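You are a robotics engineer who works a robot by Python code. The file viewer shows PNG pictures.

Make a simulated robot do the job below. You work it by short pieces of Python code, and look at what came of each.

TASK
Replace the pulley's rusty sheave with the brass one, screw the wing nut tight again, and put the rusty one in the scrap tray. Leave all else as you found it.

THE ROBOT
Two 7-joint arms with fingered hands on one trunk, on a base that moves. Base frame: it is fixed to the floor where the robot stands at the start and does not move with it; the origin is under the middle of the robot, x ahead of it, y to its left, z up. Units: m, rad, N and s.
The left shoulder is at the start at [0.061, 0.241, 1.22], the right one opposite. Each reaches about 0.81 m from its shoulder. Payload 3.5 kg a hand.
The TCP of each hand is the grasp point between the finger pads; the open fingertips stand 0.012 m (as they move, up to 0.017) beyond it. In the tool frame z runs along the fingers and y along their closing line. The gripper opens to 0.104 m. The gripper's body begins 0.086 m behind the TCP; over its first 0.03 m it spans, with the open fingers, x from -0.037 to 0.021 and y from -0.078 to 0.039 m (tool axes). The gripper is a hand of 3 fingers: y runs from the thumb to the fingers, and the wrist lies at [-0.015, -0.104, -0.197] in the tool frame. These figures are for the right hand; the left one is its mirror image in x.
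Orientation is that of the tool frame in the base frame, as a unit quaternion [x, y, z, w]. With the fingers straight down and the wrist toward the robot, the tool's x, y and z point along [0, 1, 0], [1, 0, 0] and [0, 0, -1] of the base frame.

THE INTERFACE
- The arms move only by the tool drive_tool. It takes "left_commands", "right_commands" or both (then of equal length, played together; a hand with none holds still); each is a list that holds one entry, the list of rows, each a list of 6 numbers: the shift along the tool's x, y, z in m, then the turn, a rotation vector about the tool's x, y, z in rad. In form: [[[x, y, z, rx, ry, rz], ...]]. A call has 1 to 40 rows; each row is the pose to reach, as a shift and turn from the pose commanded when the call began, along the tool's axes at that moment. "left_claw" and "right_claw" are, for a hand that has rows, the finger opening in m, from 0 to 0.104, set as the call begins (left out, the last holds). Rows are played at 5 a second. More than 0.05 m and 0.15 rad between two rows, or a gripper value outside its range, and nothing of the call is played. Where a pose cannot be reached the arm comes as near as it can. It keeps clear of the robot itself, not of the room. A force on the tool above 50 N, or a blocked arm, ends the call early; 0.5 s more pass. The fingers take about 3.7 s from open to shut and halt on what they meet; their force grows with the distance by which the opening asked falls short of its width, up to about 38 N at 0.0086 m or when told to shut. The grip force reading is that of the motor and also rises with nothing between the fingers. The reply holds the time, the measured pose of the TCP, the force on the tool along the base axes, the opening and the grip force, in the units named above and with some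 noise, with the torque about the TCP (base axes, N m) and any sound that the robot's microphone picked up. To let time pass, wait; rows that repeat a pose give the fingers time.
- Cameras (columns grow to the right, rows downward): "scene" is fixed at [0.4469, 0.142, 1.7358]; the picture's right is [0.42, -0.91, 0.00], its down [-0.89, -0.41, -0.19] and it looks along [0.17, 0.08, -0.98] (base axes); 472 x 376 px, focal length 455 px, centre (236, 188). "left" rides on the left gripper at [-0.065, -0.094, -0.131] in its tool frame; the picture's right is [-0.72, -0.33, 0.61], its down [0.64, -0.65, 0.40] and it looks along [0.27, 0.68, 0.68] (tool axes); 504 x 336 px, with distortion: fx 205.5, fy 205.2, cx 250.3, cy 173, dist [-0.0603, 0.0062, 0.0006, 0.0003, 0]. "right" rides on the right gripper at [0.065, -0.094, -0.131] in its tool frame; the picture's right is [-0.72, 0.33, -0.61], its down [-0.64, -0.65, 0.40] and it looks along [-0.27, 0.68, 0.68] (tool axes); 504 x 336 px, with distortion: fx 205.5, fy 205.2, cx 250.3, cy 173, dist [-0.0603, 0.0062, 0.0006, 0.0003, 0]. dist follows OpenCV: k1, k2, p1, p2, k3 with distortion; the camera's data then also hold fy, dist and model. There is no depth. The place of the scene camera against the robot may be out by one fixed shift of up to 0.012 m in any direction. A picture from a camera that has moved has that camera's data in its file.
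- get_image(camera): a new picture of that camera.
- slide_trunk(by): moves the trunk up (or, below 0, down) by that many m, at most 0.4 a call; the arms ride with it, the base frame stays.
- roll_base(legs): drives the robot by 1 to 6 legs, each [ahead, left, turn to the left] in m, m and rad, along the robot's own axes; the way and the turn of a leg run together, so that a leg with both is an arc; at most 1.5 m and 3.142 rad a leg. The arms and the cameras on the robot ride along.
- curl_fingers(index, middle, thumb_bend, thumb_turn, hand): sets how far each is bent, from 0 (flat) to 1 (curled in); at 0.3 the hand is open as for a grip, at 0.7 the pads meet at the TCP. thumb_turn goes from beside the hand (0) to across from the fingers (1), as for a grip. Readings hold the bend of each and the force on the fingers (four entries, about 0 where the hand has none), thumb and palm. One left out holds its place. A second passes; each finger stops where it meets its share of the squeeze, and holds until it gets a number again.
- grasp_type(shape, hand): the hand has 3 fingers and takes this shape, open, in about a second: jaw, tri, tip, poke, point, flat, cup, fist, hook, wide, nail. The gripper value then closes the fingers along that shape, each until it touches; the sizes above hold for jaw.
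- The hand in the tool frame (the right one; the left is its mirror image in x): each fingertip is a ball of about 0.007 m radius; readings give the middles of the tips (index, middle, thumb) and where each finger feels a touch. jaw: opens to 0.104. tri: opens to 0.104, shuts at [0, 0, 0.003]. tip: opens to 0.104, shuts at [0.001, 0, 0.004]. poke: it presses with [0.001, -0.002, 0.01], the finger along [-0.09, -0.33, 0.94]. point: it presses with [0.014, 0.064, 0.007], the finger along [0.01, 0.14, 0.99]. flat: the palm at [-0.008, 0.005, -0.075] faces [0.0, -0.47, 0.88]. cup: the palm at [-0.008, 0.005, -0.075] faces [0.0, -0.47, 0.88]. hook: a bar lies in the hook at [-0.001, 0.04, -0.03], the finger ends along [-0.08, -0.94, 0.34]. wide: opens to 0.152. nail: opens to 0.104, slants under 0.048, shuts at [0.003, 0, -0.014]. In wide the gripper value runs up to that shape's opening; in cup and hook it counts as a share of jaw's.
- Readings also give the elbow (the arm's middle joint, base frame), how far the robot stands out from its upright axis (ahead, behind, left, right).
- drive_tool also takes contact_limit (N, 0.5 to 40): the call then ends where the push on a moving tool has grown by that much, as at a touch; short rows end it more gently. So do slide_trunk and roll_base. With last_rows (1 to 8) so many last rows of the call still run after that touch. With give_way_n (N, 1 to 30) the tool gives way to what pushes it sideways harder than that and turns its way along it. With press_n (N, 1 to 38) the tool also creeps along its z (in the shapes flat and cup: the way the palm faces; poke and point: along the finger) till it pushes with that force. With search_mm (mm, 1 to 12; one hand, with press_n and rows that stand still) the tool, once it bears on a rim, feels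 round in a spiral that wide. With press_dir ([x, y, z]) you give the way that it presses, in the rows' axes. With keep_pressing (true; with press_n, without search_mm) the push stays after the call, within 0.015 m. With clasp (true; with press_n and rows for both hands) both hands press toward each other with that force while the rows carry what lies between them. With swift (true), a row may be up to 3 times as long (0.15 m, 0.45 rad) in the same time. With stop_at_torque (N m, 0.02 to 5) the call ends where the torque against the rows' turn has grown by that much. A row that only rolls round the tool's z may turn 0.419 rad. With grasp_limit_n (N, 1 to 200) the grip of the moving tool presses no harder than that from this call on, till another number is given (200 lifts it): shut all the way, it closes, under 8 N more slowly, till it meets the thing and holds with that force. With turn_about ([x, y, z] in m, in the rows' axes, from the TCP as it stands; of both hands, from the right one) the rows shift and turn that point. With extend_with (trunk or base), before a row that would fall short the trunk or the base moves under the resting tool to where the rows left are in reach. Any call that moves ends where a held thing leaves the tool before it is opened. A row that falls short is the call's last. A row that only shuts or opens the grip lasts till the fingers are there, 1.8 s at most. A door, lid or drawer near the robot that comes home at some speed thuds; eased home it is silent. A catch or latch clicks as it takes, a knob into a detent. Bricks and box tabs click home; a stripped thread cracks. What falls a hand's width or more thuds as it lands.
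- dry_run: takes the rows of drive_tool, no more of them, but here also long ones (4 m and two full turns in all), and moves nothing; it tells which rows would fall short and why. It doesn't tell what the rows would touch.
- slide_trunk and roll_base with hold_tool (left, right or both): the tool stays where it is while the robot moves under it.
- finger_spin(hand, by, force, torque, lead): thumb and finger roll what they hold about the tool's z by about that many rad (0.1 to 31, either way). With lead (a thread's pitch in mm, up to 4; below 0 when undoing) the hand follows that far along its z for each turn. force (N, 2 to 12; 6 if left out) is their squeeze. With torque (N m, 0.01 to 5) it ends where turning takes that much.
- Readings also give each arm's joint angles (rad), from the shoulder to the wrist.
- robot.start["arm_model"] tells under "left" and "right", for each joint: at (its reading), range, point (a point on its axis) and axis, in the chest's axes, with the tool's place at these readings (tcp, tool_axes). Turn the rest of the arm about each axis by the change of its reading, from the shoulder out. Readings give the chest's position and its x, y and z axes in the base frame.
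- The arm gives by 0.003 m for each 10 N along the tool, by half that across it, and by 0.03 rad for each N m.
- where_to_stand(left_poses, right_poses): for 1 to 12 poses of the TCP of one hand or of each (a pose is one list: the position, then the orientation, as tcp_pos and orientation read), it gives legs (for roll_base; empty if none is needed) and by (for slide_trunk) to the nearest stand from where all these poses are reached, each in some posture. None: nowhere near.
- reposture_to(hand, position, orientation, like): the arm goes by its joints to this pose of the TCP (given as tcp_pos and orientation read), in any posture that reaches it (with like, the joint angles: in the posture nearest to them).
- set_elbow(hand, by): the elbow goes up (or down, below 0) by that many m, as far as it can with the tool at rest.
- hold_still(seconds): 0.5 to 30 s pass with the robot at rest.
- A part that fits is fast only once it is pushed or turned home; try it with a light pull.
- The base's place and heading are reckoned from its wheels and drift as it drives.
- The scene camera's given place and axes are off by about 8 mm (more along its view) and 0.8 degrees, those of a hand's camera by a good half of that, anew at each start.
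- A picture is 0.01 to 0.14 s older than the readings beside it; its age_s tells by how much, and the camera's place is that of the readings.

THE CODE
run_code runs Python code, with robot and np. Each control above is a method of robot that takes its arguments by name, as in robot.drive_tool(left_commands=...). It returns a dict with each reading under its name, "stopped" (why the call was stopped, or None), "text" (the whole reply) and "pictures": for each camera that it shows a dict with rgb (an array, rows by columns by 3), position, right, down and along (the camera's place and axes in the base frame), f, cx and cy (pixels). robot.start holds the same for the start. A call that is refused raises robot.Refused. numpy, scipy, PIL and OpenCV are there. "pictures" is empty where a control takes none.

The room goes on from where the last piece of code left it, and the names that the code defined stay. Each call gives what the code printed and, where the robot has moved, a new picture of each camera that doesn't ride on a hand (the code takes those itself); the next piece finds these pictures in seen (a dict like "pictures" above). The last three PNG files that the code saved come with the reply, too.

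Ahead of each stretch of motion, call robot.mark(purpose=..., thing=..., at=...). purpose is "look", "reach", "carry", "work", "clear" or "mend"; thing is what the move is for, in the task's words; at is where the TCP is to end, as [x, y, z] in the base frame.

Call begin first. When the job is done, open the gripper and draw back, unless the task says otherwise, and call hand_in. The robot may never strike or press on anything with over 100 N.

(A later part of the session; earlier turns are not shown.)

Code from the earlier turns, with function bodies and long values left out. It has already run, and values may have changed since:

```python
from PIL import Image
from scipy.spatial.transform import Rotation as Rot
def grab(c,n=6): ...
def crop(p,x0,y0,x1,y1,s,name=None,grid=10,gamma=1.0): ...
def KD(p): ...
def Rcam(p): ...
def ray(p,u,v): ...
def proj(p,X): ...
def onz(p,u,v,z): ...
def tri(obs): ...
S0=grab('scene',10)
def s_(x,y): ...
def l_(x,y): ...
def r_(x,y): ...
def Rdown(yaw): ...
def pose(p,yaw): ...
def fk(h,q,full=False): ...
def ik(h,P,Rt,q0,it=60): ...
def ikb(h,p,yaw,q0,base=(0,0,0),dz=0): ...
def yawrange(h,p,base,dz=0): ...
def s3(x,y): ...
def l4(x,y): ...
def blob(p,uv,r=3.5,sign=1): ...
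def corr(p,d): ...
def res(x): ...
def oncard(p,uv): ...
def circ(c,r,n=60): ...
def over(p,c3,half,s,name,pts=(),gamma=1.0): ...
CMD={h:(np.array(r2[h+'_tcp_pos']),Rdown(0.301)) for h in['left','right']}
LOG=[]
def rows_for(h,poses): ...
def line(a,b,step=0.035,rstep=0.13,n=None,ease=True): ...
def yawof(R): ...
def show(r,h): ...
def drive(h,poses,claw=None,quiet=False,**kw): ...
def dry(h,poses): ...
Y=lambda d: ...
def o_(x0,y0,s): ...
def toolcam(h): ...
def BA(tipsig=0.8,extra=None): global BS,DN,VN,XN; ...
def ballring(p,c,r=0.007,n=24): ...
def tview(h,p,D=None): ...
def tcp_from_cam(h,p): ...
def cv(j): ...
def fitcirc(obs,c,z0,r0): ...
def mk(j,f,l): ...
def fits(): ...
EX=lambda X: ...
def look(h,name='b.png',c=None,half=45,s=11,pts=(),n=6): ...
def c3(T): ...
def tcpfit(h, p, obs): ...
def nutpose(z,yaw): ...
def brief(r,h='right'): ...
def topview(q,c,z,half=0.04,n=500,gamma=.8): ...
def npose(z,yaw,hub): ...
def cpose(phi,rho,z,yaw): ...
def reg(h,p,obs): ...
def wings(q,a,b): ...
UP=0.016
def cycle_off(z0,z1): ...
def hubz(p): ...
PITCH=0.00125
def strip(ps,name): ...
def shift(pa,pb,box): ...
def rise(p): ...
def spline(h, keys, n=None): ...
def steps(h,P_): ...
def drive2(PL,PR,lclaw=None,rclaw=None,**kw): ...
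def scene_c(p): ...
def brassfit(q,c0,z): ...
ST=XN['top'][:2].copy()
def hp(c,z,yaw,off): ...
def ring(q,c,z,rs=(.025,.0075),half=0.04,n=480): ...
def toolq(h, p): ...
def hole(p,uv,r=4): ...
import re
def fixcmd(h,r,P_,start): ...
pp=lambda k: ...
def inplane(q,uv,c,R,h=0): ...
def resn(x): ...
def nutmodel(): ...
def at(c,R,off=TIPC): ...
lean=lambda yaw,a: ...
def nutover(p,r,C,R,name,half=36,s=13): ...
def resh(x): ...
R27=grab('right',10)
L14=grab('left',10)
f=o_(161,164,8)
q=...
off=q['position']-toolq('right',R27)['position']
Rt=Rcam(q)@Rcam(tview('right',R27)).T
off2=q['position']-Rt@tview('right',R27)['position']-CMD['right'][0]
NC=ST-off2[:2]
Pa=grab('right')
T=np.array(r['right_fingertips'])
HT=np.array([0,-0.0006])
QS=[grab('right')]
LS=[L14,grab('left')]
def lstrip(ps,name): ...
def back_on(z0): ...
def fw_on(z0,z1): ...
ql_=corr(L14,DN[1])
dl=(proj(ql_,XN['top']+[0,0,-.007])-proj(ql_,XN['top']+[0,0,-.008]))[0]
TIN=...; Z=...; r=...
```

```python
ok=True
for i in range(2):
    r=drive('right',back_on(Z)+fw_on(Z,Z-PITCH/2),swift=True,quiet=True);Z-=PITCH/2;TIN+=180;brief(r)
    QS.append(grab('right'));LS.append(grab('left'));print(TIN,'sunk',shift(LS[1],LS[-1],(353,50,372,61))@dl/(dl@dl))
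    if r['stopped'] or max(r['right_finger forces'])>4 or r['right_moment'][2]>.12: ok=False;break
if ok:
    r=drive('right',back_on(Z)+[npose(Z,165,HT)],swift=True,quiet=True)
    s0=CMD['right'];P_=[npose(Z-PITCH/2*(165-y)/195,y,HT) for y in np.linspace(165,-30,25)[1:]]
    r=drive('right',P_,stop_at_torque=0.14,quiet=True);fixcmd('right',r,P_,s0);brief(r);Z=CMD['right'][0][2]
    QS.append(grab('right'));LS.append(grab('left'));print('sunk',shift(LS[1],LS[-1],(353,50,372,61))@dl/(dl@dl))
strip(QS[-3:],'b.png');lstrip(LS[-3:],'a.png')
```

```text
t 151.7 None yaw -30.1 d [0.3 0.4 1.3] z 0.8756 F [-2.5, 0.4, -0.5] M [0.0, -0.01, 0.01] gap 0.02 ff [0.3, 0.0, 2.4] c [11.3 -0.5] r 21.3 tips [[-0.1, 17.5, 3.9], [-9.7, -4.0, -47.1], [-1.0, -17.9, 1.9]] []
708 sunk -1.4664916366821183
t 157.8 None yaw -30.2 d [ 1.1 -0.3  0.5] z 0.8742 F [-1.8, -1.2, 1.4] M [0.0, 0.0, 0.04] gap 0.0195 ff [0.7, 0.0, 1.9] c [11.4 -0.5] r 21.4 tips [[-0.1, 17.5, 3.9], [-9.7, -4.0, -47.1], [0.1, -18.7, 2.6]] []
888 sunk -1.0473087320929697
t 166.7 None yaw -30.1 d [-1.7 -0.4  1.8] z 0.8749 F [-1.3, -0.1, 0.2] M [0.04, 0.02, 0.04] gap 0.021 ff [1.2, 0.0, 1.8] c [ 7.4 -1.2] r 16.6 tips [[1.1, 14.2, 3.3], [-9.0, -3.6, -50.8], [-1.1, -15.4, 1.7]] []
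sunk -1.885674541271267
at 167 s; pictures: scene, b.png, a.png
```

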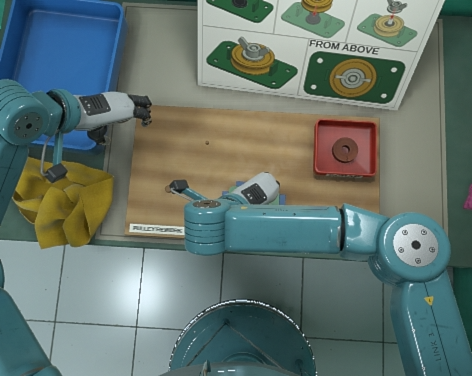

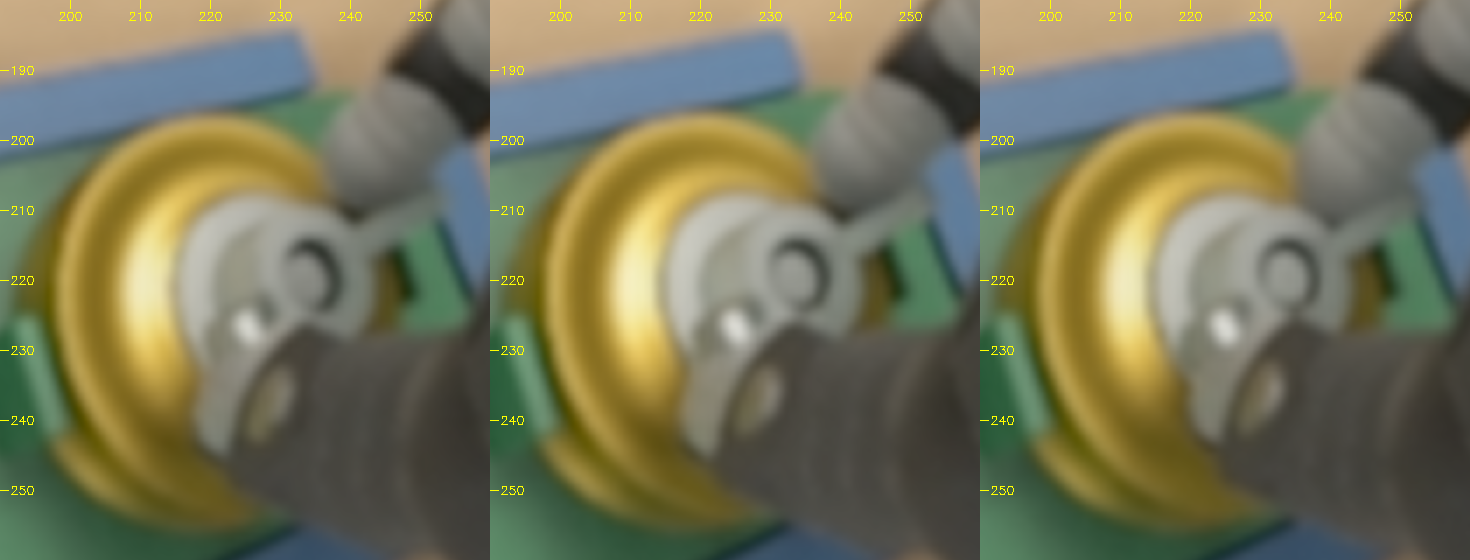

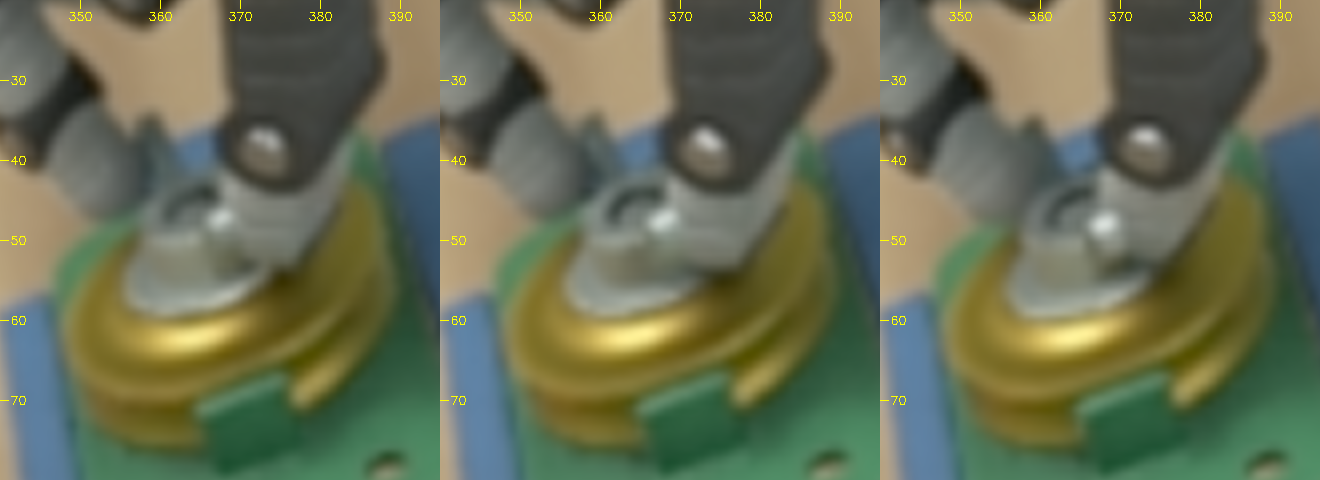

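```python
TIN+=180;Z=0.8729
r=drive('right',back_on(Z)+[npose(Z,165,HT)],swift=True,quiet=True);brief(r)
if max(r['right_finger forces'])<3:
    s0=CMD['right'];P_=[npose(Z-0.0004*(165-y)/195,y,HT) for y in np.linspace(165,-30,25)[1:]]
    r=drive('right',P_,stop_at_torque=0.14,quiet=True);fixcmd('right',r,P_,s0);brief(r);Z=CMD['right'][0][2]
QS.append(grab('right'));LS.append(grab('left'))
strip(QS[-3:],'b.png');lstrip(LS[-3:],'a.png')
```

```text
r t 167.8 stop: stopped in row 4 (right hand): the held thing left the tool; the commanded pose is now the measured one | pos [0.5985, 0.182, 0.8887] d [ 2.4 -0.2 15.8] yaw 12.8 tilt [0.005 0.003] F [0.5, 0.6, 0.1] M [0.03, 0.01, 0.0] gap 0.0187 grip 0.1 ff [0.0, 0.1, 0.1, 0.1, 0.0, 0.0] tips [[0.0001, 0.0169, 0.0042], [-0.009, -0.0036, -0.0508], [-0.0018, -0.0177, 0.0026]] {"right joints allow a turn about the tool's z of": [1.571, -3.665], 'stopped in row 4 (right hand)': 'the held thing left the tool; the commanded pose is now the measured one'}
t 167.8 stopped in row 4 (right hand): the held thing left the tool; the commanded pose is now the measured one yaw 12.8 d [ 2.4 -0.2 15.8] z 0.8887 F [0.5, 0.6, 0.1] M [0.03, 0.01, 0.0] gap 0.0187 ff [0.0, 0.1, 0.0] c [13.2 -1.2] r 22.3 tips [[0.1, 16.9, 4.2], [-9.0, -3.6, -50.8], [-1.8, -17.7, 2.6]] []
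t 170.8 None yaw -86.3 d [ 0.6  1.  17. ] z 0.8895 F [-0.8, 0.3, -0.1] M [0.0, 0.01, 0.02] gap 0.0198 ff [0.1, 0.0, 0.0] c [17.  -1.4] r 24.9 tips [[0.1, 16.9, 4.2], [-7.8, -3.5, -46.2], [-1.8, -17.7, 2.6]] []
at 171 s; pictures: scene, b.png, a.png
```

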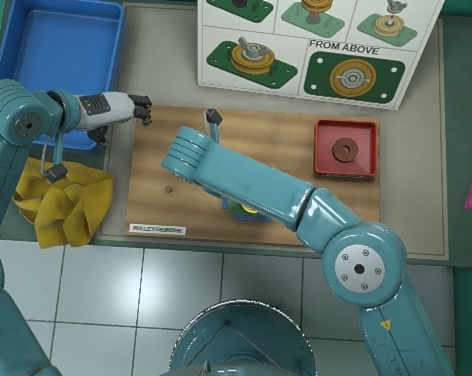

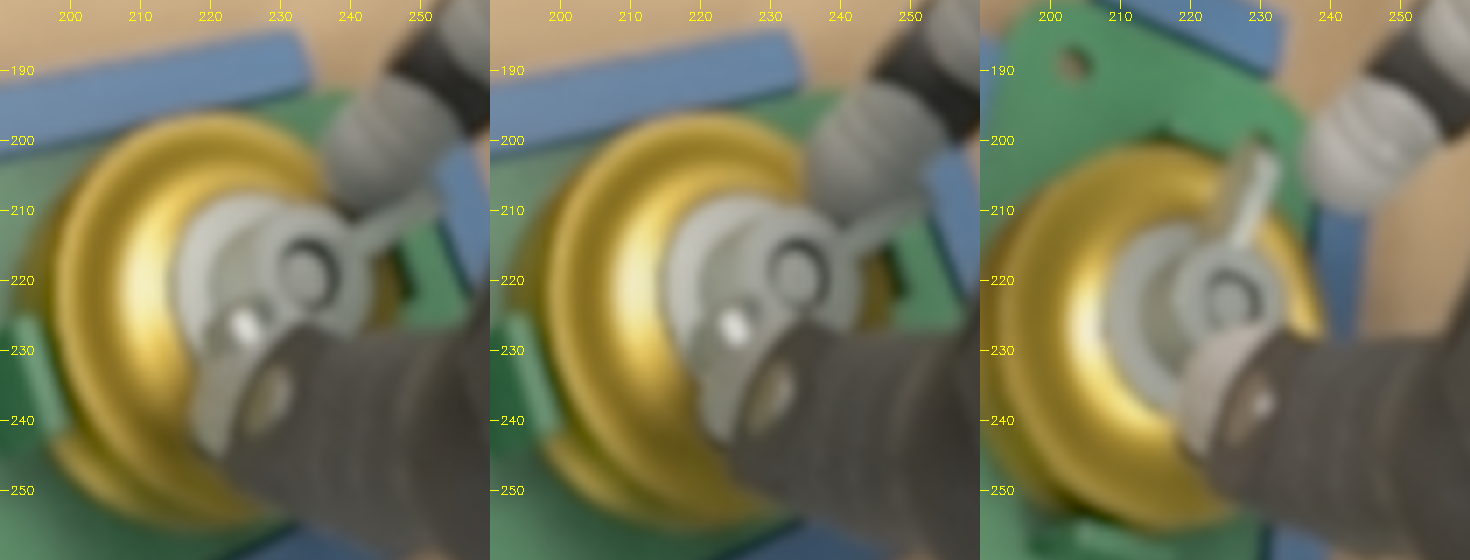

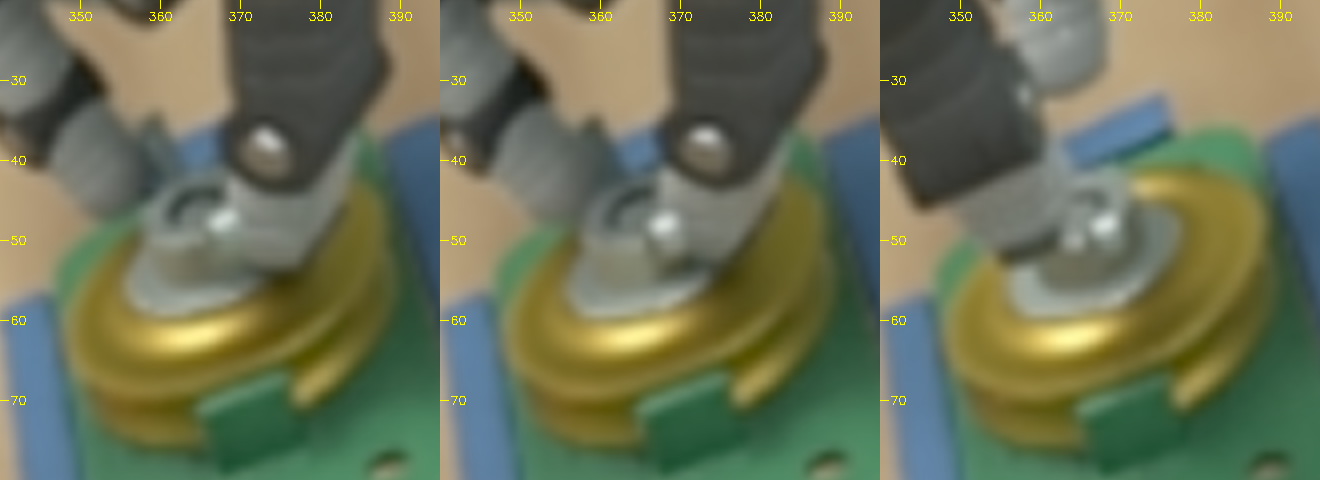

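```python
print(LOG[-1]['text'])
print(robot.dry_run(right_commands=[[[0,0,0,0,0,0]]])['text'])
crop(grab('left'),0,0,504,336,2,'a.png',grid=20);
```

```text
t: 170.8
left_tcp_pos: [0.601, 0.4396, 0.9498]
left_orientation: [0.888, 0.46, 0.0, 0.001]
left_contact_force: [0.1, -0.1, 0.7]
left_moment: [0.01, -0.01, 0.01]
left_finger_gap: 0.0587
left_grip_force: 0.0
left_shape: jaw
left_bend: [0.47, 0.47, 0.48, 1.0]
left_finger forces: [0.0, 0.0, 0.1, 0.0, 0.0, 0.1]
left_fingertips: [[-0.0064, 0.0367, 0.0037], [0.0111, 0.0367, 0.0042], [0.0003, -0.0394, 0.0028]]
left_joint angles: [1.033, 0.899, -0.483, 1.7, 1.431, -1.47, -0.405]
left_elbow: [0.2717, 0.5243, 1.0273]
right_tcp_pos: [0.5978, 0.1827, 0.8895]
right_orientation: [0.999, 0.032, -0.005, -0.006]
right_contact_force: [-0.8, 0.3, -0.1]
right_moment: [0.0, 0.01, 0.02]
right_finger_gap: 0.0198
right_grip_force: 0.1
right_shape: tip
right_bend: [0.61, 0.93, 0.62, 1.0]
right_finger forces: [0.1, 0.0, 0.1, 0.0, 0.0, 0.0]
right_fingertips: [[0.0001, 0.0169, 0.0042], [-0.0078, -0.0035, -0.0462], [-0.0018, -0.0177, 0.0026]]
right_joint angles: [1.873, -0.408, -2.0, 0.881, 1.899, -1.909, 3.011]
right_elbow: [0.5332, 0.0173, 1.1583]
right hand out of reach, approached as far as the arm can: row 13 (row 13: joint 2, 7 at its end (1 is at the shoulder); short by 0.002 m and 0.122 rad)
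right joints allow a turn about the tool's z of: [0.0, -2.967]
trunk travel left (down, up): [-0.236, 0.518]
robot x, y, heading: [0.172, 0.002, 0.3]
stands out: [0.598, 0.24, 0.544, 0.31]
chest position: [0.2338, 0.0238, 1.1425]
chest axes: [[0.9389, 0.2909, -0.1842], [-0.2959, 0.9552, 0.0002], [0.176, 0.0543, 0.9829]]
every row is in reach
right fingertips at the last pose, as now bent (base frame): [[0.599, 0.165, 0.886], [0.59, 0.185, 0.938], [0.595, 0.2, 0.888]]
at 171 s; pictures: scene, a.png
```

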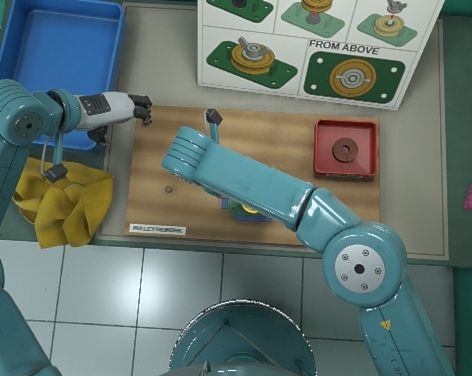

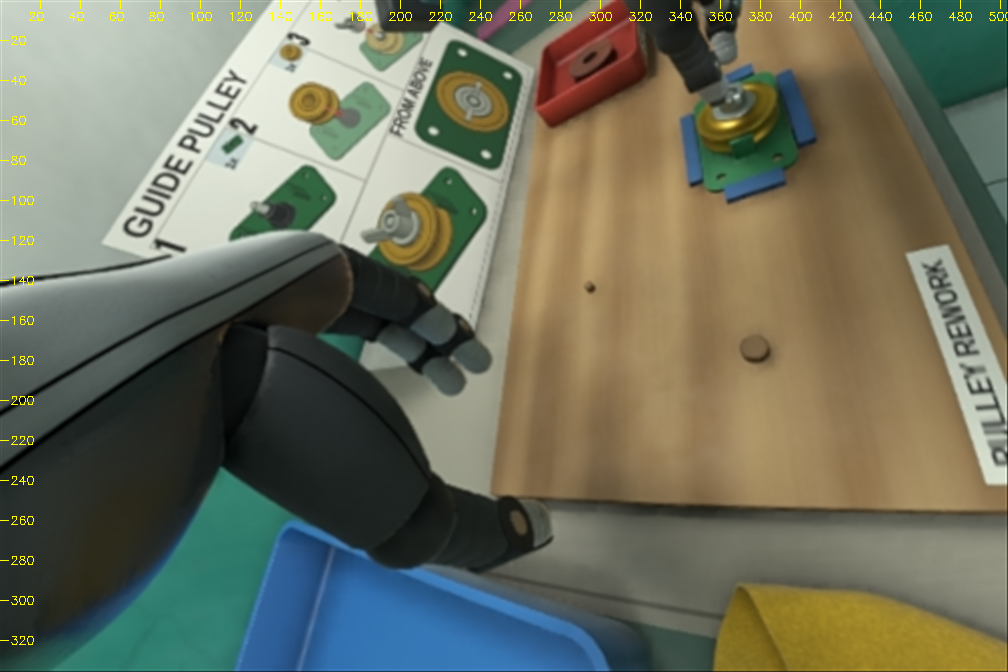

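```python
import ast
def cmd_from_dry(h,r,n=24):
    rng=np.random.default_rng(0);T=np.array(r[h+'_fingertips']);A=[];B=[]
    for i in range(n):
        d=np.r_[rng.uniform(-.05,.05,2),rng.uniform(-.05,0)];a=-rng.uniform(.5,1.5)
        t=robot.dry_run(**{h+'_commands':[[list(map(float,np.r_[d,0,0,a]))]]})['text']
        if not t.startswith('every row'): continue
        B.append(ast.literal_eval(re.search(r'\(base frame\): (\[\[.*\]\])',t).group(1)));A.append(d+Rot.from_euler('z',a).apply(T))
    A=np.vstack(A);B=np.vstack(B);R,e=Rot.align_vectors(B-B.mean(0),A-A.mean(0));print(len(A),e/np.sqrt(len(A)))
    return B.mean(0)-R.apply(A.mean(0)),R
p,R=cmd_from_dry('right',LOG[-1],40);print(p,yawof(R),R.apply([0,0,1]),Rot.from_quat(LOG[-1]['right_orientation']).apply([0,0,1]))
CMD['right']=(p,R)
over(toolq('right',QS[-1]),XN['top'],60,8,'a.png',[np.array([XN[k] for k in XN if k[0]!='w'])],gamma=.7)
q=toolq('right',QS[-1]);w=onz(q,231,203.5,.877)-XN['top'];print(np.degrees(np.arctan2(w[1],w[0])),w)
```

```text
114 0.0008359046949914284
[0.5976805  0.18262381 0.89069352] -86.46573163391287 [-0.00674427  0.01203012 -0.99990489] [-0.01038349  0.01167867 -0.99987789]
a.png origin 165 163 scale 8
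-57.30291266715498 [ 0.00848861 -0.01322385  0.00872628]
at 171 s; pictures: scene, a.png
```

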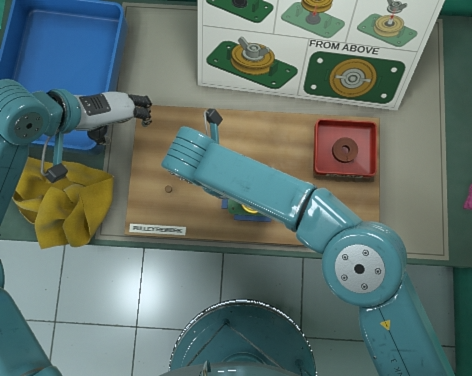

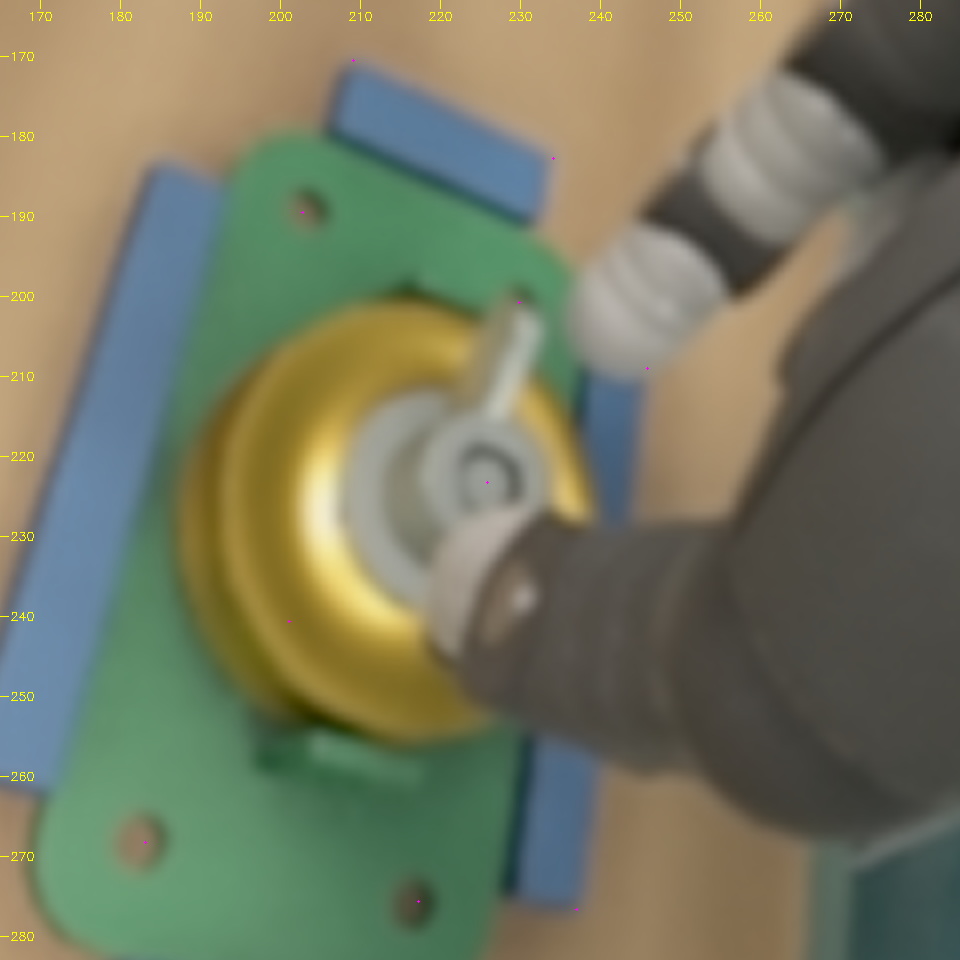

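```python
NC=ST.copy();Z=0.8742
P_=[npose(Z+UP*u,y,HT) for y,u in[(-80,1),(-66,1),(-47,1),(-26,1),(-4,1),(18,1),(40,1),(62,1),(84,1),(106,1),(127,1),(146,1),(162,1),(173,.8),(177,.4),(174,.1),(165,0)]]
d=robot.dry_run(right_commands=rows_for('right',P_))['text'];print(d)
if d.startswith('every row'):
    robot.mark(purpose='mend',thing='wing nut',at=[0.596,0.182,0.874])
    r=drive('right',P_,swift=True,quiet=True);brief(r)
    if not r['stopped'] and 'out of reach' not in r['text'] and max(r['right_finger forces'])<3:
        robot.mark(purpose='work',thing='wing nut',at=[0.596,0.182,0.874])
        s0=CMD['right'];P_=[npose(Z-0.0004*(165-y)/195,y,HT) for y in np.linspace(165,-30,25)[1:]]
        r=drive('right',P_,stop_at_torque=0.14,quiet=True);fixcmd('right',r,P_,s0);brief(r)
QS.append(grab('right'));LS.append(grab('left'))
strip(QS[-3:],'b.png');lstrip(LS[-3:],'a.png')
```

```text
right hand would fall short: row 10, 11, 12, 13, 14, 15, 16, 17 (row 10: joint 2, 7 at its end (1 is at the shoulder); short by 0.002 m and 2.932 rad; another posture of the arm reaches the last pose; with extend_with the robot looks for a place from which the rows are in reach)
right fingertips at the last pose, as now bent (base frame): [[0.579, 0.187, 0.87], [0.601, 0.189, 0.921], [0.613, 0.179, 0.871]]
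at 171 s; pictures: scene, b.png, a.png
```

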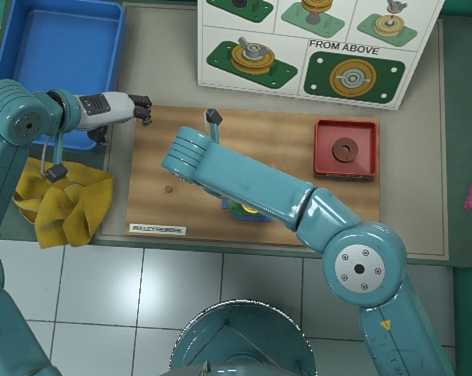

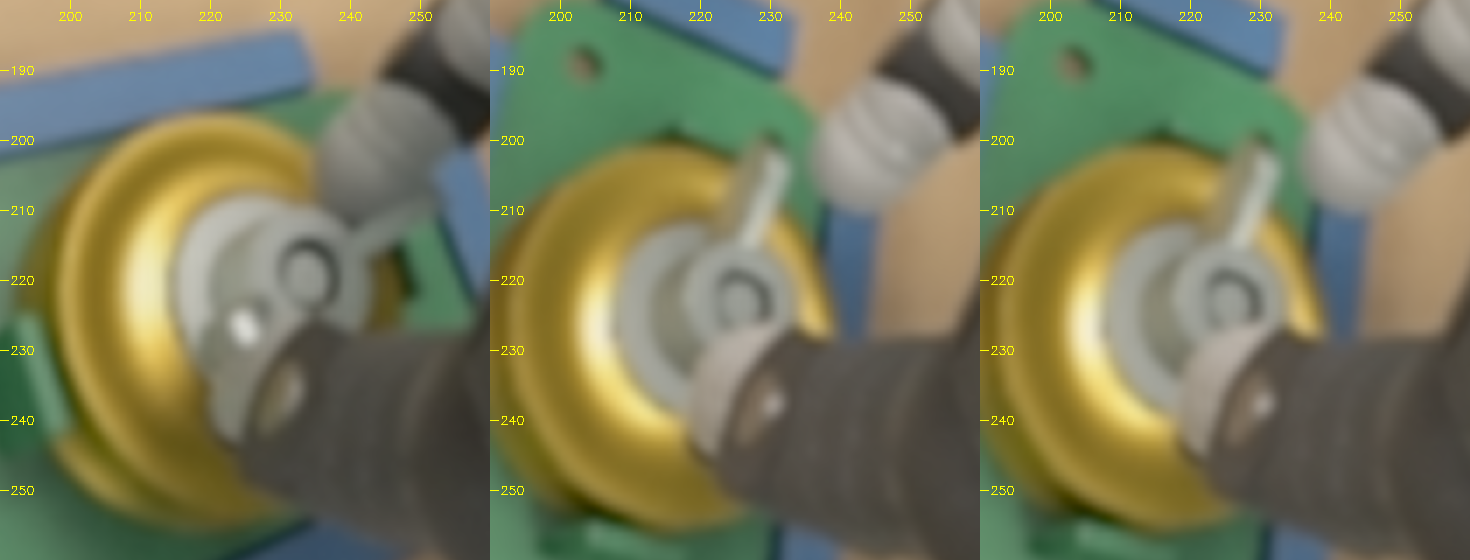

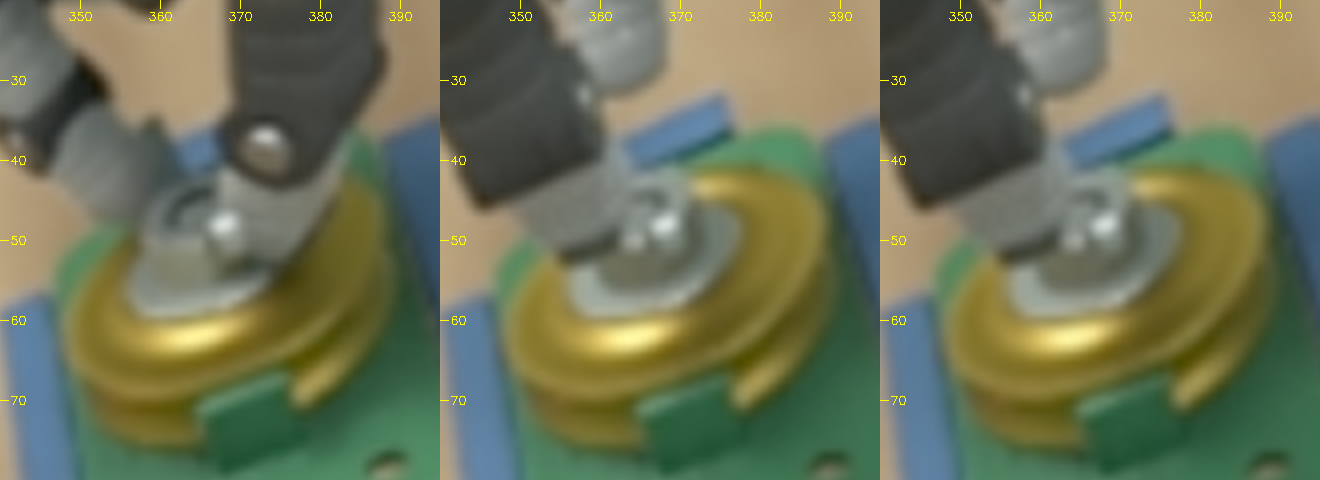

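```python
def rows_for(h,poses):
    p0,R0_=CMD[h];out=[];prev=np.zeros(3)
    for p,R in poses:
        v=(R0_.inv()*R).as_rotvec();n=np.linalg.norm(v)
        if n>1e-6:
            w=v*(1-2*np.pi/n)
            if np.linalg.norm(w-prev)<np.linalg.norm(v-prev): v=w
        prev=v;out.append(list(map(float,np.r_[R0_.inv().apply(np.array(p)-p0),v])))
    return [out]
d=robot.dry_run(right_commands=rows_for('right',P_))['text'];print(d)
if d.startswith('every row'):
    robot.mark(purpose='mend',thing='wing nut',at=[0.596,0.182,0.874])
    r=drive('right',P_,swift=True,quiet=True);brief(r)
    if not r['stopped'] and 'out of reach' not in r['text'] and max(r['right_finger forces'])<3:
        robot.mark(purpose='work',thing='wing nut',at=[0.596,0.182,0.874])
        s0=CMD['right'];P_=[npose(Z-0.0004*(165-y)/195,y,HT) for y in np.linspace(165,-30,25)[1:]]
        r=drive('right',P_,stop_at_torque=0.14,quiet=True);fixcmd('right',r,P_,s0);brief(r)
QS.append(grab('right'));LS.append(grab('left'))
strip(QS[-2:],'b.png');lstrip(LS[-2:],'a.png')
```

```text
every row is in reach
right fingertips at the last pose, as now bent (base frame): [[0.579, 0.187, 0.87], [0.601, 0.189, 0.921], [0.613, 0.179, 0.871]]
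t 175.0 None yaw 165.0 d [-1.4 -0.8 -0.6] z 0.8736 F [0.0, -0.3, -0.4] M [0.02, 0.0, 0.01] gap 0.0198 ff [0.0, 0.0, 0.0] c [17.  -1.4] r 24.9 tips [[0.1, 16.9, 4.2], [-7.8, -3.5, -46.2], [-1.8, -17.7, 2.6]] []
t 180.2 None yaw -29.9 d [-0.8 -0.9  0.8] z 0.8746 F [-0.4, -0.4, -0.4] M [-0.01, 0.02, 0.08] gap 0.0209 ff [1.2, 0.0, 1.3] c [14.5 -0.4] r 22.5 tips [[0.1, 16.9, 4.2], [-7.8, -3.5, -46.2], [0.6, -18.1, 3.0]] []
at 180 s; pictures: scene, b.png, a.png
```

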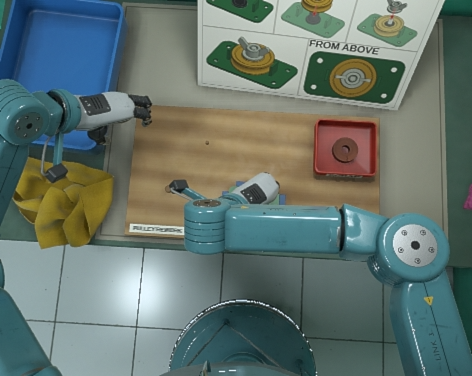

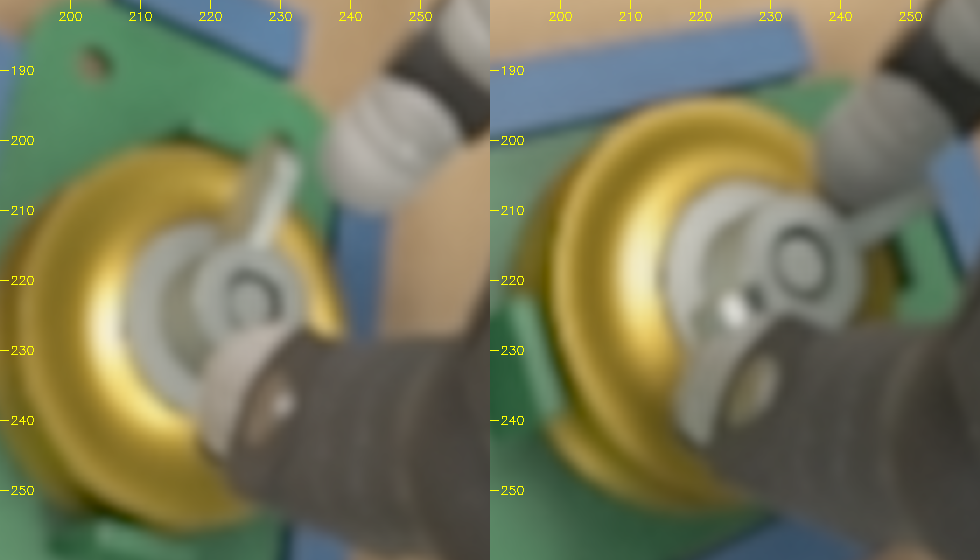

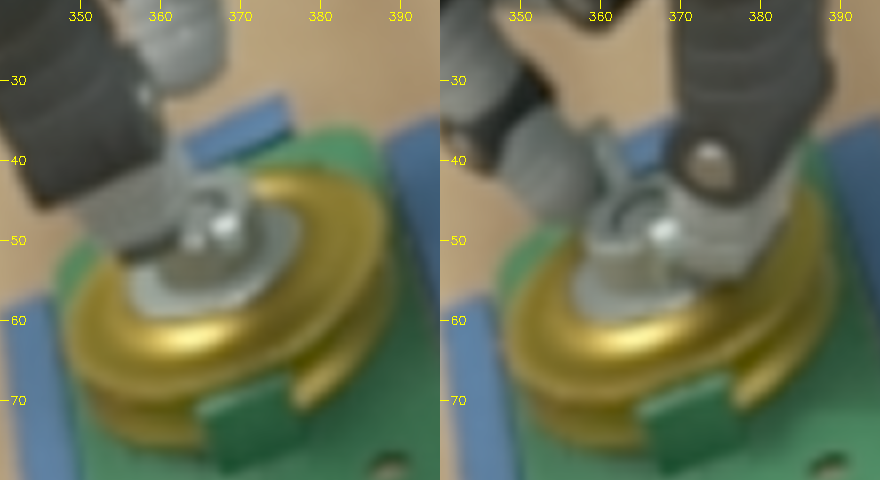

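```python
Z=CMD['right'][0][2];y=-30
for i in range(5):
    r=drive('right',[npose(Z,y-d,HT) for d in(3.5,7)],quiet=True);y-=7;brief(r)
    m=r['right_moment'][2]
    if r['stopped'] or 'out of reach' in r['text'] or np.linalg.norm(r['right_contact_force'])>7 or m>0.28 or (i==2 and m<0.09): break
QS.append(grab('right'));LS.append(grab('left'));print(r['right_joint angles'],r.get('right_touch'))
strip(QS[-2:],'b.png');lstrip(LS[-2:],'a.png')
```

```text
t 181.1 None yaw -36.9 d [-0.6 -0.8  0.6] z 0.8744 F [0.4, -0.7, 1.0] M [-0.02, 0.01, 0.02] gap 0.0152 ff [1.3, 0.0, 0.8] c [14.4 -0.5] r 22.4 tips [[-0.2, 16.5, 5.8], [-7.8, -3.5, -46.2], [0.1, -17.7, 2.9]] []
t 182.0 None yaw -43.6 d [-1.2  0.  -0.5] z 0.8733 F [0.9, 1.1, -0.6] M [0.04, -0.01, 0.06] gap 0.022 ff [1.4, 0.0, 0.9] c [14.9  0.1] r 23.0 tips [[-0.4, 17.2, 3.4], [-7.8, -3.5, -46.2], [0.7, -18.0, 1.6]] []
t 182.8 None yaw -50.7 d [ 0.3 -0.1 -0.5] z 0.8733 F [-0.7, 0.8, -1.1] M [-0.03, -0.03, 0.04] gap 0.0182 ff [1.1, 0.0, 1.4] c [15.6 -0.2] r 23.7 tips [[-0.4, 17.2, 3.4], [-7.8, -3.5, -46.2], [-0.2, -17.8, 4.4]] []
[1.684, -0.246, -1.723, 1.288, 1.274, -2.011, 2.69] [[-0.0053, 0.0134, 0.0045], None, [0.0059, -0.0147, 0.0044]]
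at 183 s; pictures: scene, b.png, a.png
```

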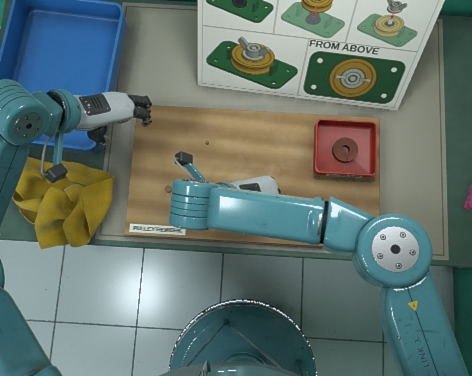

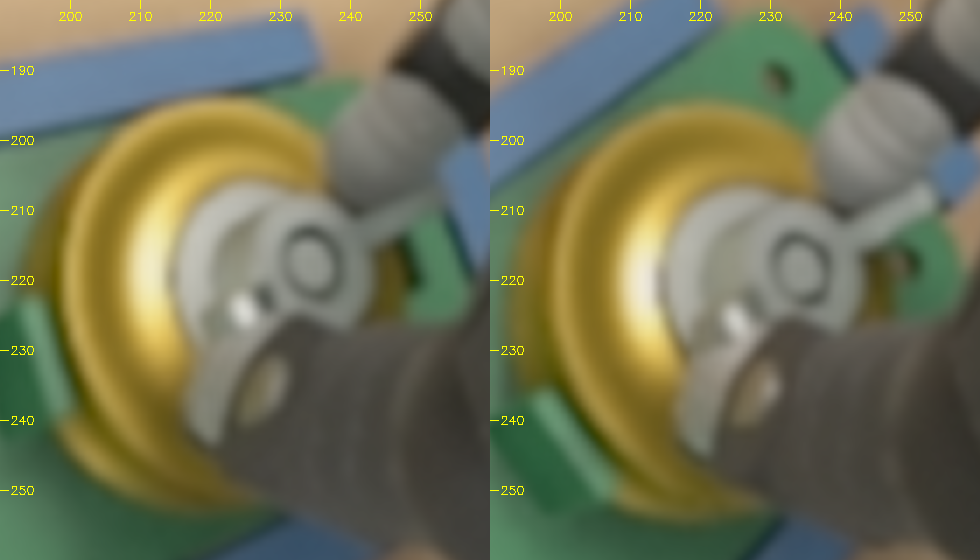

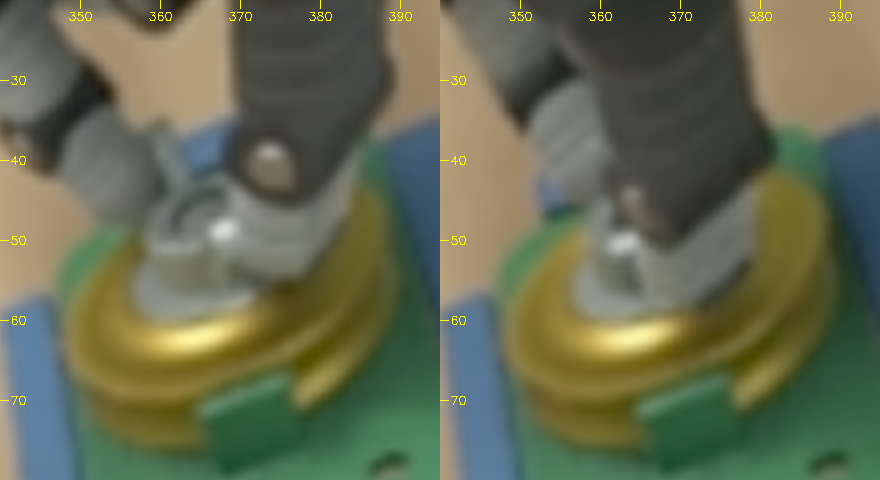

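```python
P_=[npose(Z+UP*u,y_-21,HT) for y_,u in[(-24,.03),(-14,.35),(2,.75),(22,1),(43,1),(64,1),(85,1),(106,1),(127,1),(146,1),(162,1),(173,.8),(177,.4),(174,.1),(163,0)]]
r=drive('right',P_,swift=True,quiet=True);brief(r)
if not r['stopped'] and 'out of reach' not in r['text'] and max(r['right_finger forces'])<3:
    s0=CMD['right'];P_=[npose(Z,y_,HT) for y_ in np.arange(135,-30,-7.)]
    r=drive('right',P_,stop_at_torque=0.13,quiet=True);fixcmd('right',r,P_,s0);brief(r)
QS.append(grab('right'));LS.append(grab('left'));print(r.get('right_touch'))
strip(QS[-2:],'b.png');lstrip(LS[-2:],'a.png')
```

```text
t 186.5 None yaw 142.3 d [-0.3 -0.6 -0.5] z 0.8733 F [0.4, 0.2, 0.2] M [-0.04, -0.02, -0.02] gap 0.0212 ff [0.0, 0.0, 0.0] c [15.2 -0. ] r 23.2 tips [[-0.4, 17.2, 3.4], [-7.8, -3.5, -46.2], [0.2, -17.8, 3.0]] []
t 191.8 None yaw -25.9 d [-0.1 -0.1  0.2] z 0.874 F [0.7, 0.3, 0.0] M [-0.01, 0.01, 0.06] gap 0.0223 ff [2.9, 0.0, 2.2] c [17.5 -0.9] r 25.4 tips [[-0.4, 17.2, 3.4], [-7.8, -3.5, -46.2], [-1.1, -18.2, 3.0]] []
[[-0.0051, 0.0149, 0.0042], None, [0.0048, -0.0136, 0.0026]]
at 192 s; pictures: scene, b.png, a.png
```

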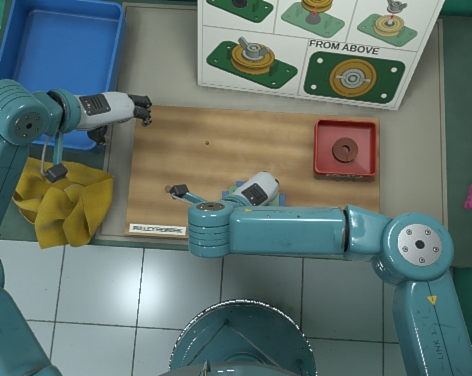

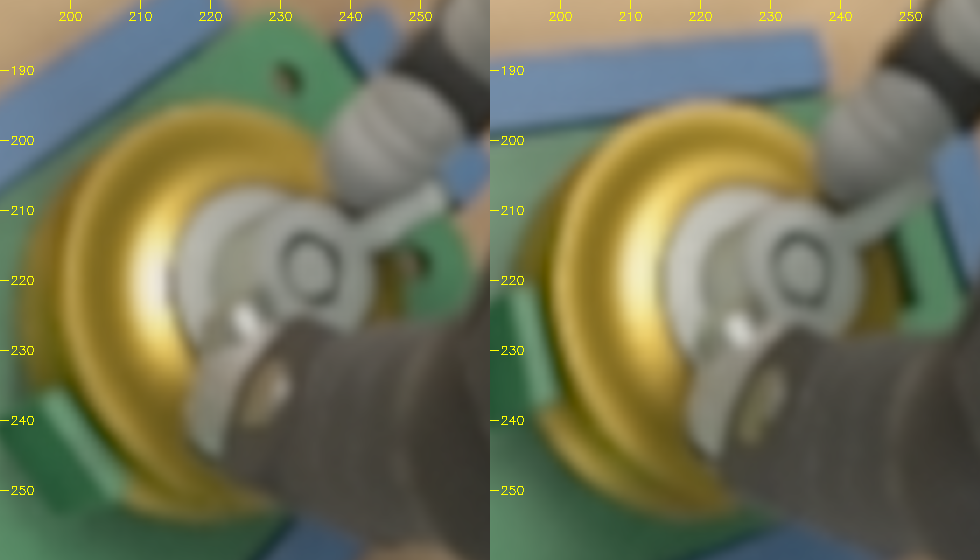

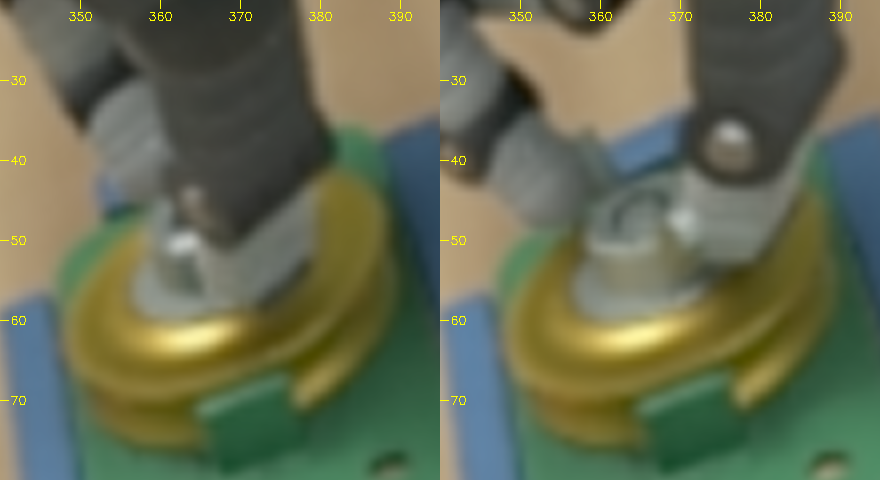

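```python
y=-26;WA_=[]
for i in range(6):
    r=drive('right',[npose(Z,y-d,HT) for d in(3,6)],quiet=True);y-=6;brief(r)
    m=r['right_moment'][2];WA_.append(grab('right',3))
    if r['stopped'] or 'out of reach' in r['text'] or np.linalg.norm(r['right_contact_force'])>8 or m>0.38: break
QS.append(grab('right'));LS.append(grab('left'));print(r['right_joint angles'],r.get('right_touch'))
strip(WA_[-3:],'b.png');lstrip(LS[-2:],'a.png');print(r['text'][-400:])
```

```text
t 192.7 None yaw -31.4 d [0.5 0.1 0.5] z 0.8743 F [1.0, 0.4, -0.4] M [-0.04, 0.0, 0.12] gap 0.0193 ff [4.5, 0.0, 4.0] c [17.5 -0.9] r 25.4 tips [[-0.4, 17.2, 3.4], [-7.8, -3.5, -46.2], [0.0, -19.3, 3.4]] []
t 193.6 None yaw -37.4 d [ 0.4 -0.   0.3] z 0.8741 F [0.3, -0.5, -0.1] M [0.02, -0.02, 0.22] gap 0.0205 ff [6.0, 0.0, 5.8] c [17.5 -0.9] r 25.4 tips [[-0.4, 17.2, 3.4], [-7.8, -3.5, -46.2], [0.0, -19.3, 3.4]] []
t 194.5 None yaw -43.4 d [0.1 0.3 0.2] z 0.874 F [-0.1, 0.2, 0.9] M [0.02, 0.0, 0.29] gap 0.0198 ff [8.1, 0.0, 8.0] c [16.9 -0.7] r 24.9 tips [[-0.4, 17.2, 3.4], [-7.8, -3.5, -46.2], [-1.1, -17.8, 3.2]] []
t 195.3 None yaw -49.4 d [0.4 0.1 0. ] z 0.8738 F [0.5, 0.1, 0.7] M [0.0, 0.0, 0.35] gap 0.0222 ff [10.0, 0.0, 10.0] c [18.6 -1.3] r 26.5 tips [[-0.4, 17.2, 3.4], [-7.8, -3.5, -46.2], [-0.9, -19.2, 2.8]] []
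t 196.1 None yaw -55.2 d [0.3 0.2 0.1] z 0.8739 F [1.0, 0.2, 1.0] M [-0.03, 0.0, 0.37] gap 0.0196 ff [12.2, 0.0, 11.2] c [15.2 -0.1] r 23.3 tips [[-0.4, 17.2, 3.4], [-7.8, -3.5, -46.2], [-0.3, -17.4, 3.5]] []
t 197.0 None yaw -60.7 d [ 1.2  1.  -0.4] z 0.8734 F [3.7, 1.8, 0.1] M [0.03, -0.05, 0.66] gap 0.018 ff [20.3, 0.0, 16.6] c [23.3 -2.9] r 31.1 tips [[-0.4, 17.2, 3.4], [-7.8, -3.5, -46.2], [-3.4, -18.9, 2.7]] []
[1.714, -0.291, -1.759, 1.173, 1.393, -2.005, 2.798] [[-0.0028, 0.0159, 0.0039], None, [0.0024, -0.0192, 0.0018]]
1, -1.759, 1.173, 1.393, -2.005, 2.798]
right_elbow: [0.5574, -0.0078, 1.1205]
right joints allow a turn about the tool's z of: [0.349, -2.443]
trunk travel left (down, up): [-0.236, 0.518]
robot x, y, heading: [0.172, 0.002, 0.3]
stands out: [0.598, 0.24, 0.544, 0.306]
chest position: [0.2347, 0.0231, 1.1415]
chest axes: [[0.9387, 0.2908, -0.1851], [-0.296, 0.9552, 0.0], [0.1768, 0.0548, 0.9827]]
at 197 s; pictures: scene, b.png, a.png
```

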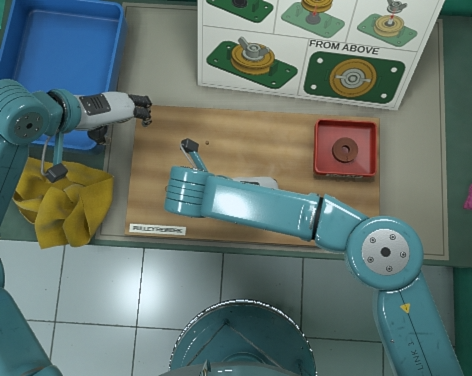

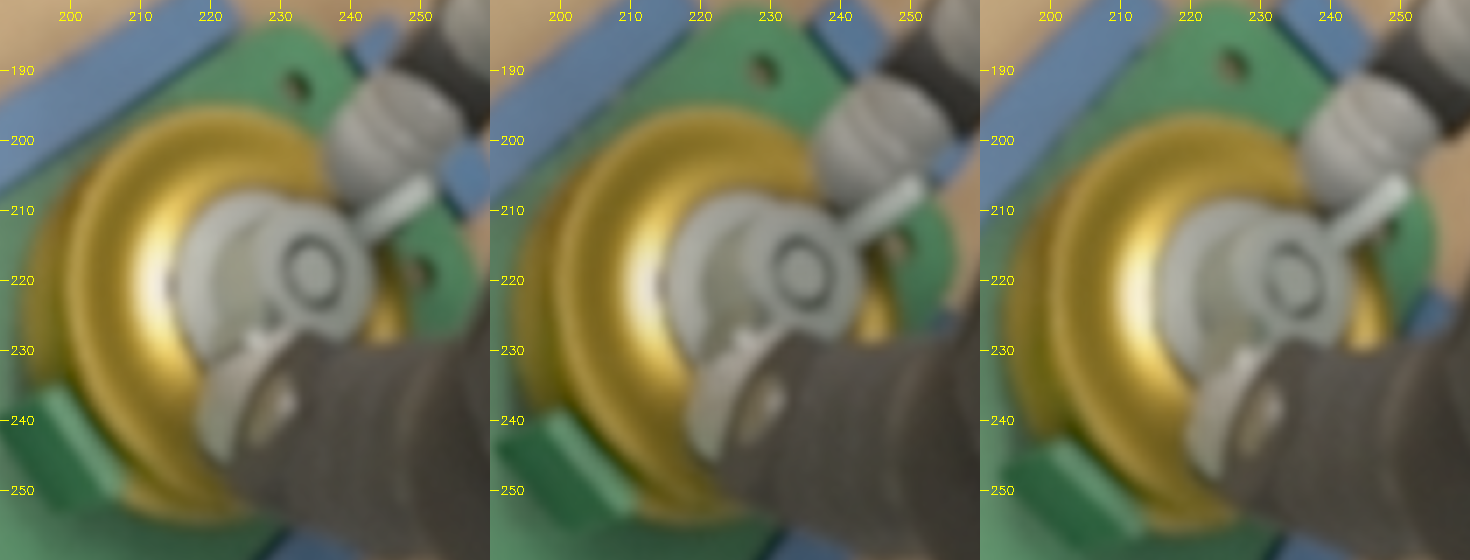

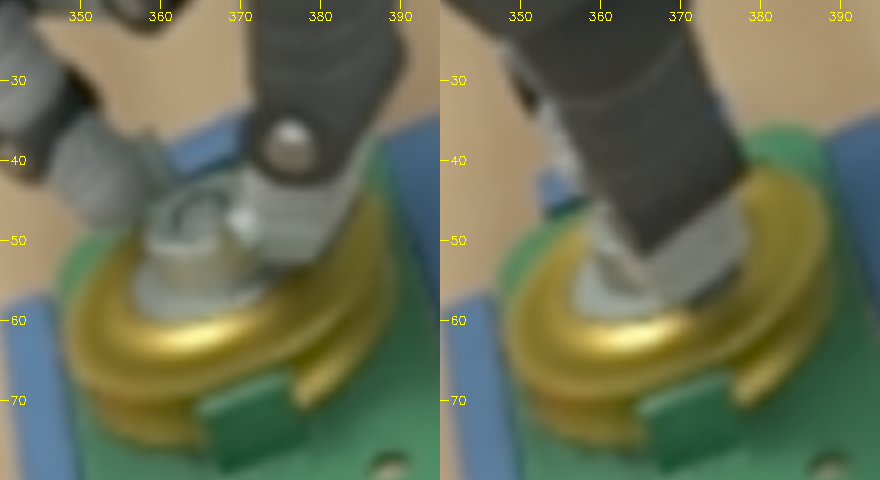

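```python
print(set(l for x in LOG for l in x['text'].split('\n') if any(w in l.lower() for w in['sound','heard','crack','click','thud'])))
p=CMD['right'][0];END=np.array([0.56,-0.05,0.99])
PR=spline('right',[(4,p+[0,0,.001],-42),(8,p+[0,0,.045],-18),(19,END,20)]);print(steps('right',PR))
pl=CMD['left'][0];PL=spline('left',[(14,[0.53,0.46,0.99],-15),(19,[0.53,0.46,0.99],-15)])
d=robot.dry_run(left_commands=rows_for('left',PL),right_commands=rows_for('right',PR))['text'];print(d)
if d.startswith('every row'):
    robot.mark(purpose='clear',thing='wing nut',at=[0.56,-0.05,0.99])
    r=drive2(PL,PR,lclaw=0.104,rclaw=0.104)
S8=grab('scene',10);R28=grab('right',10);L15=grab('left',10)
Image.fromarray(np.vstack([crop(S0,140,105,400,245,4,grid=0),crop(S8,140,105,400,245,4,grid=0)])).save('a.png')
Image.fromarray(np.hstack([over(cv(2),XN['top'],45,7,None),over(corr(R28,DN[2]),XN['top'],45,7,None)])).save('b.png')
Image.fromarray(np.hstack([crop(S0,0,0,472,280,2,grid=0)[:, :], crop(S8,0,0,472,280,2,grid=0)])).save('c.png')
```

```text
set()
(np.float64(0.033), 0.114)
right hand would fall short: row 16, 17, 18, 19 (row 16: joint 4 at its end (1 is at the shoulder); short by 0.024 m and 0.035 rad; the last pose is in reach with the trunk moved by -0.15 m; with extend_with the robot looks for a place from which the rows are in reach)
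left fingertips at the last pose, as now bent (base frame): [[0.565, 0.444, 0.986], [0.569, 0.461, 0.986], [0.493, 0.47, 0.987]]
right fingertips at the last pose, as now bent (base frame): [[0.577, -0.045, 0.986], [0.56, -0.059, 1.037], [0.544, -0.06, 0.987]]
None origin 31 59 scale 7
None origin 190 174 scale 7
at 197 s; pictures: scene, a.png, b.png, c.png
```

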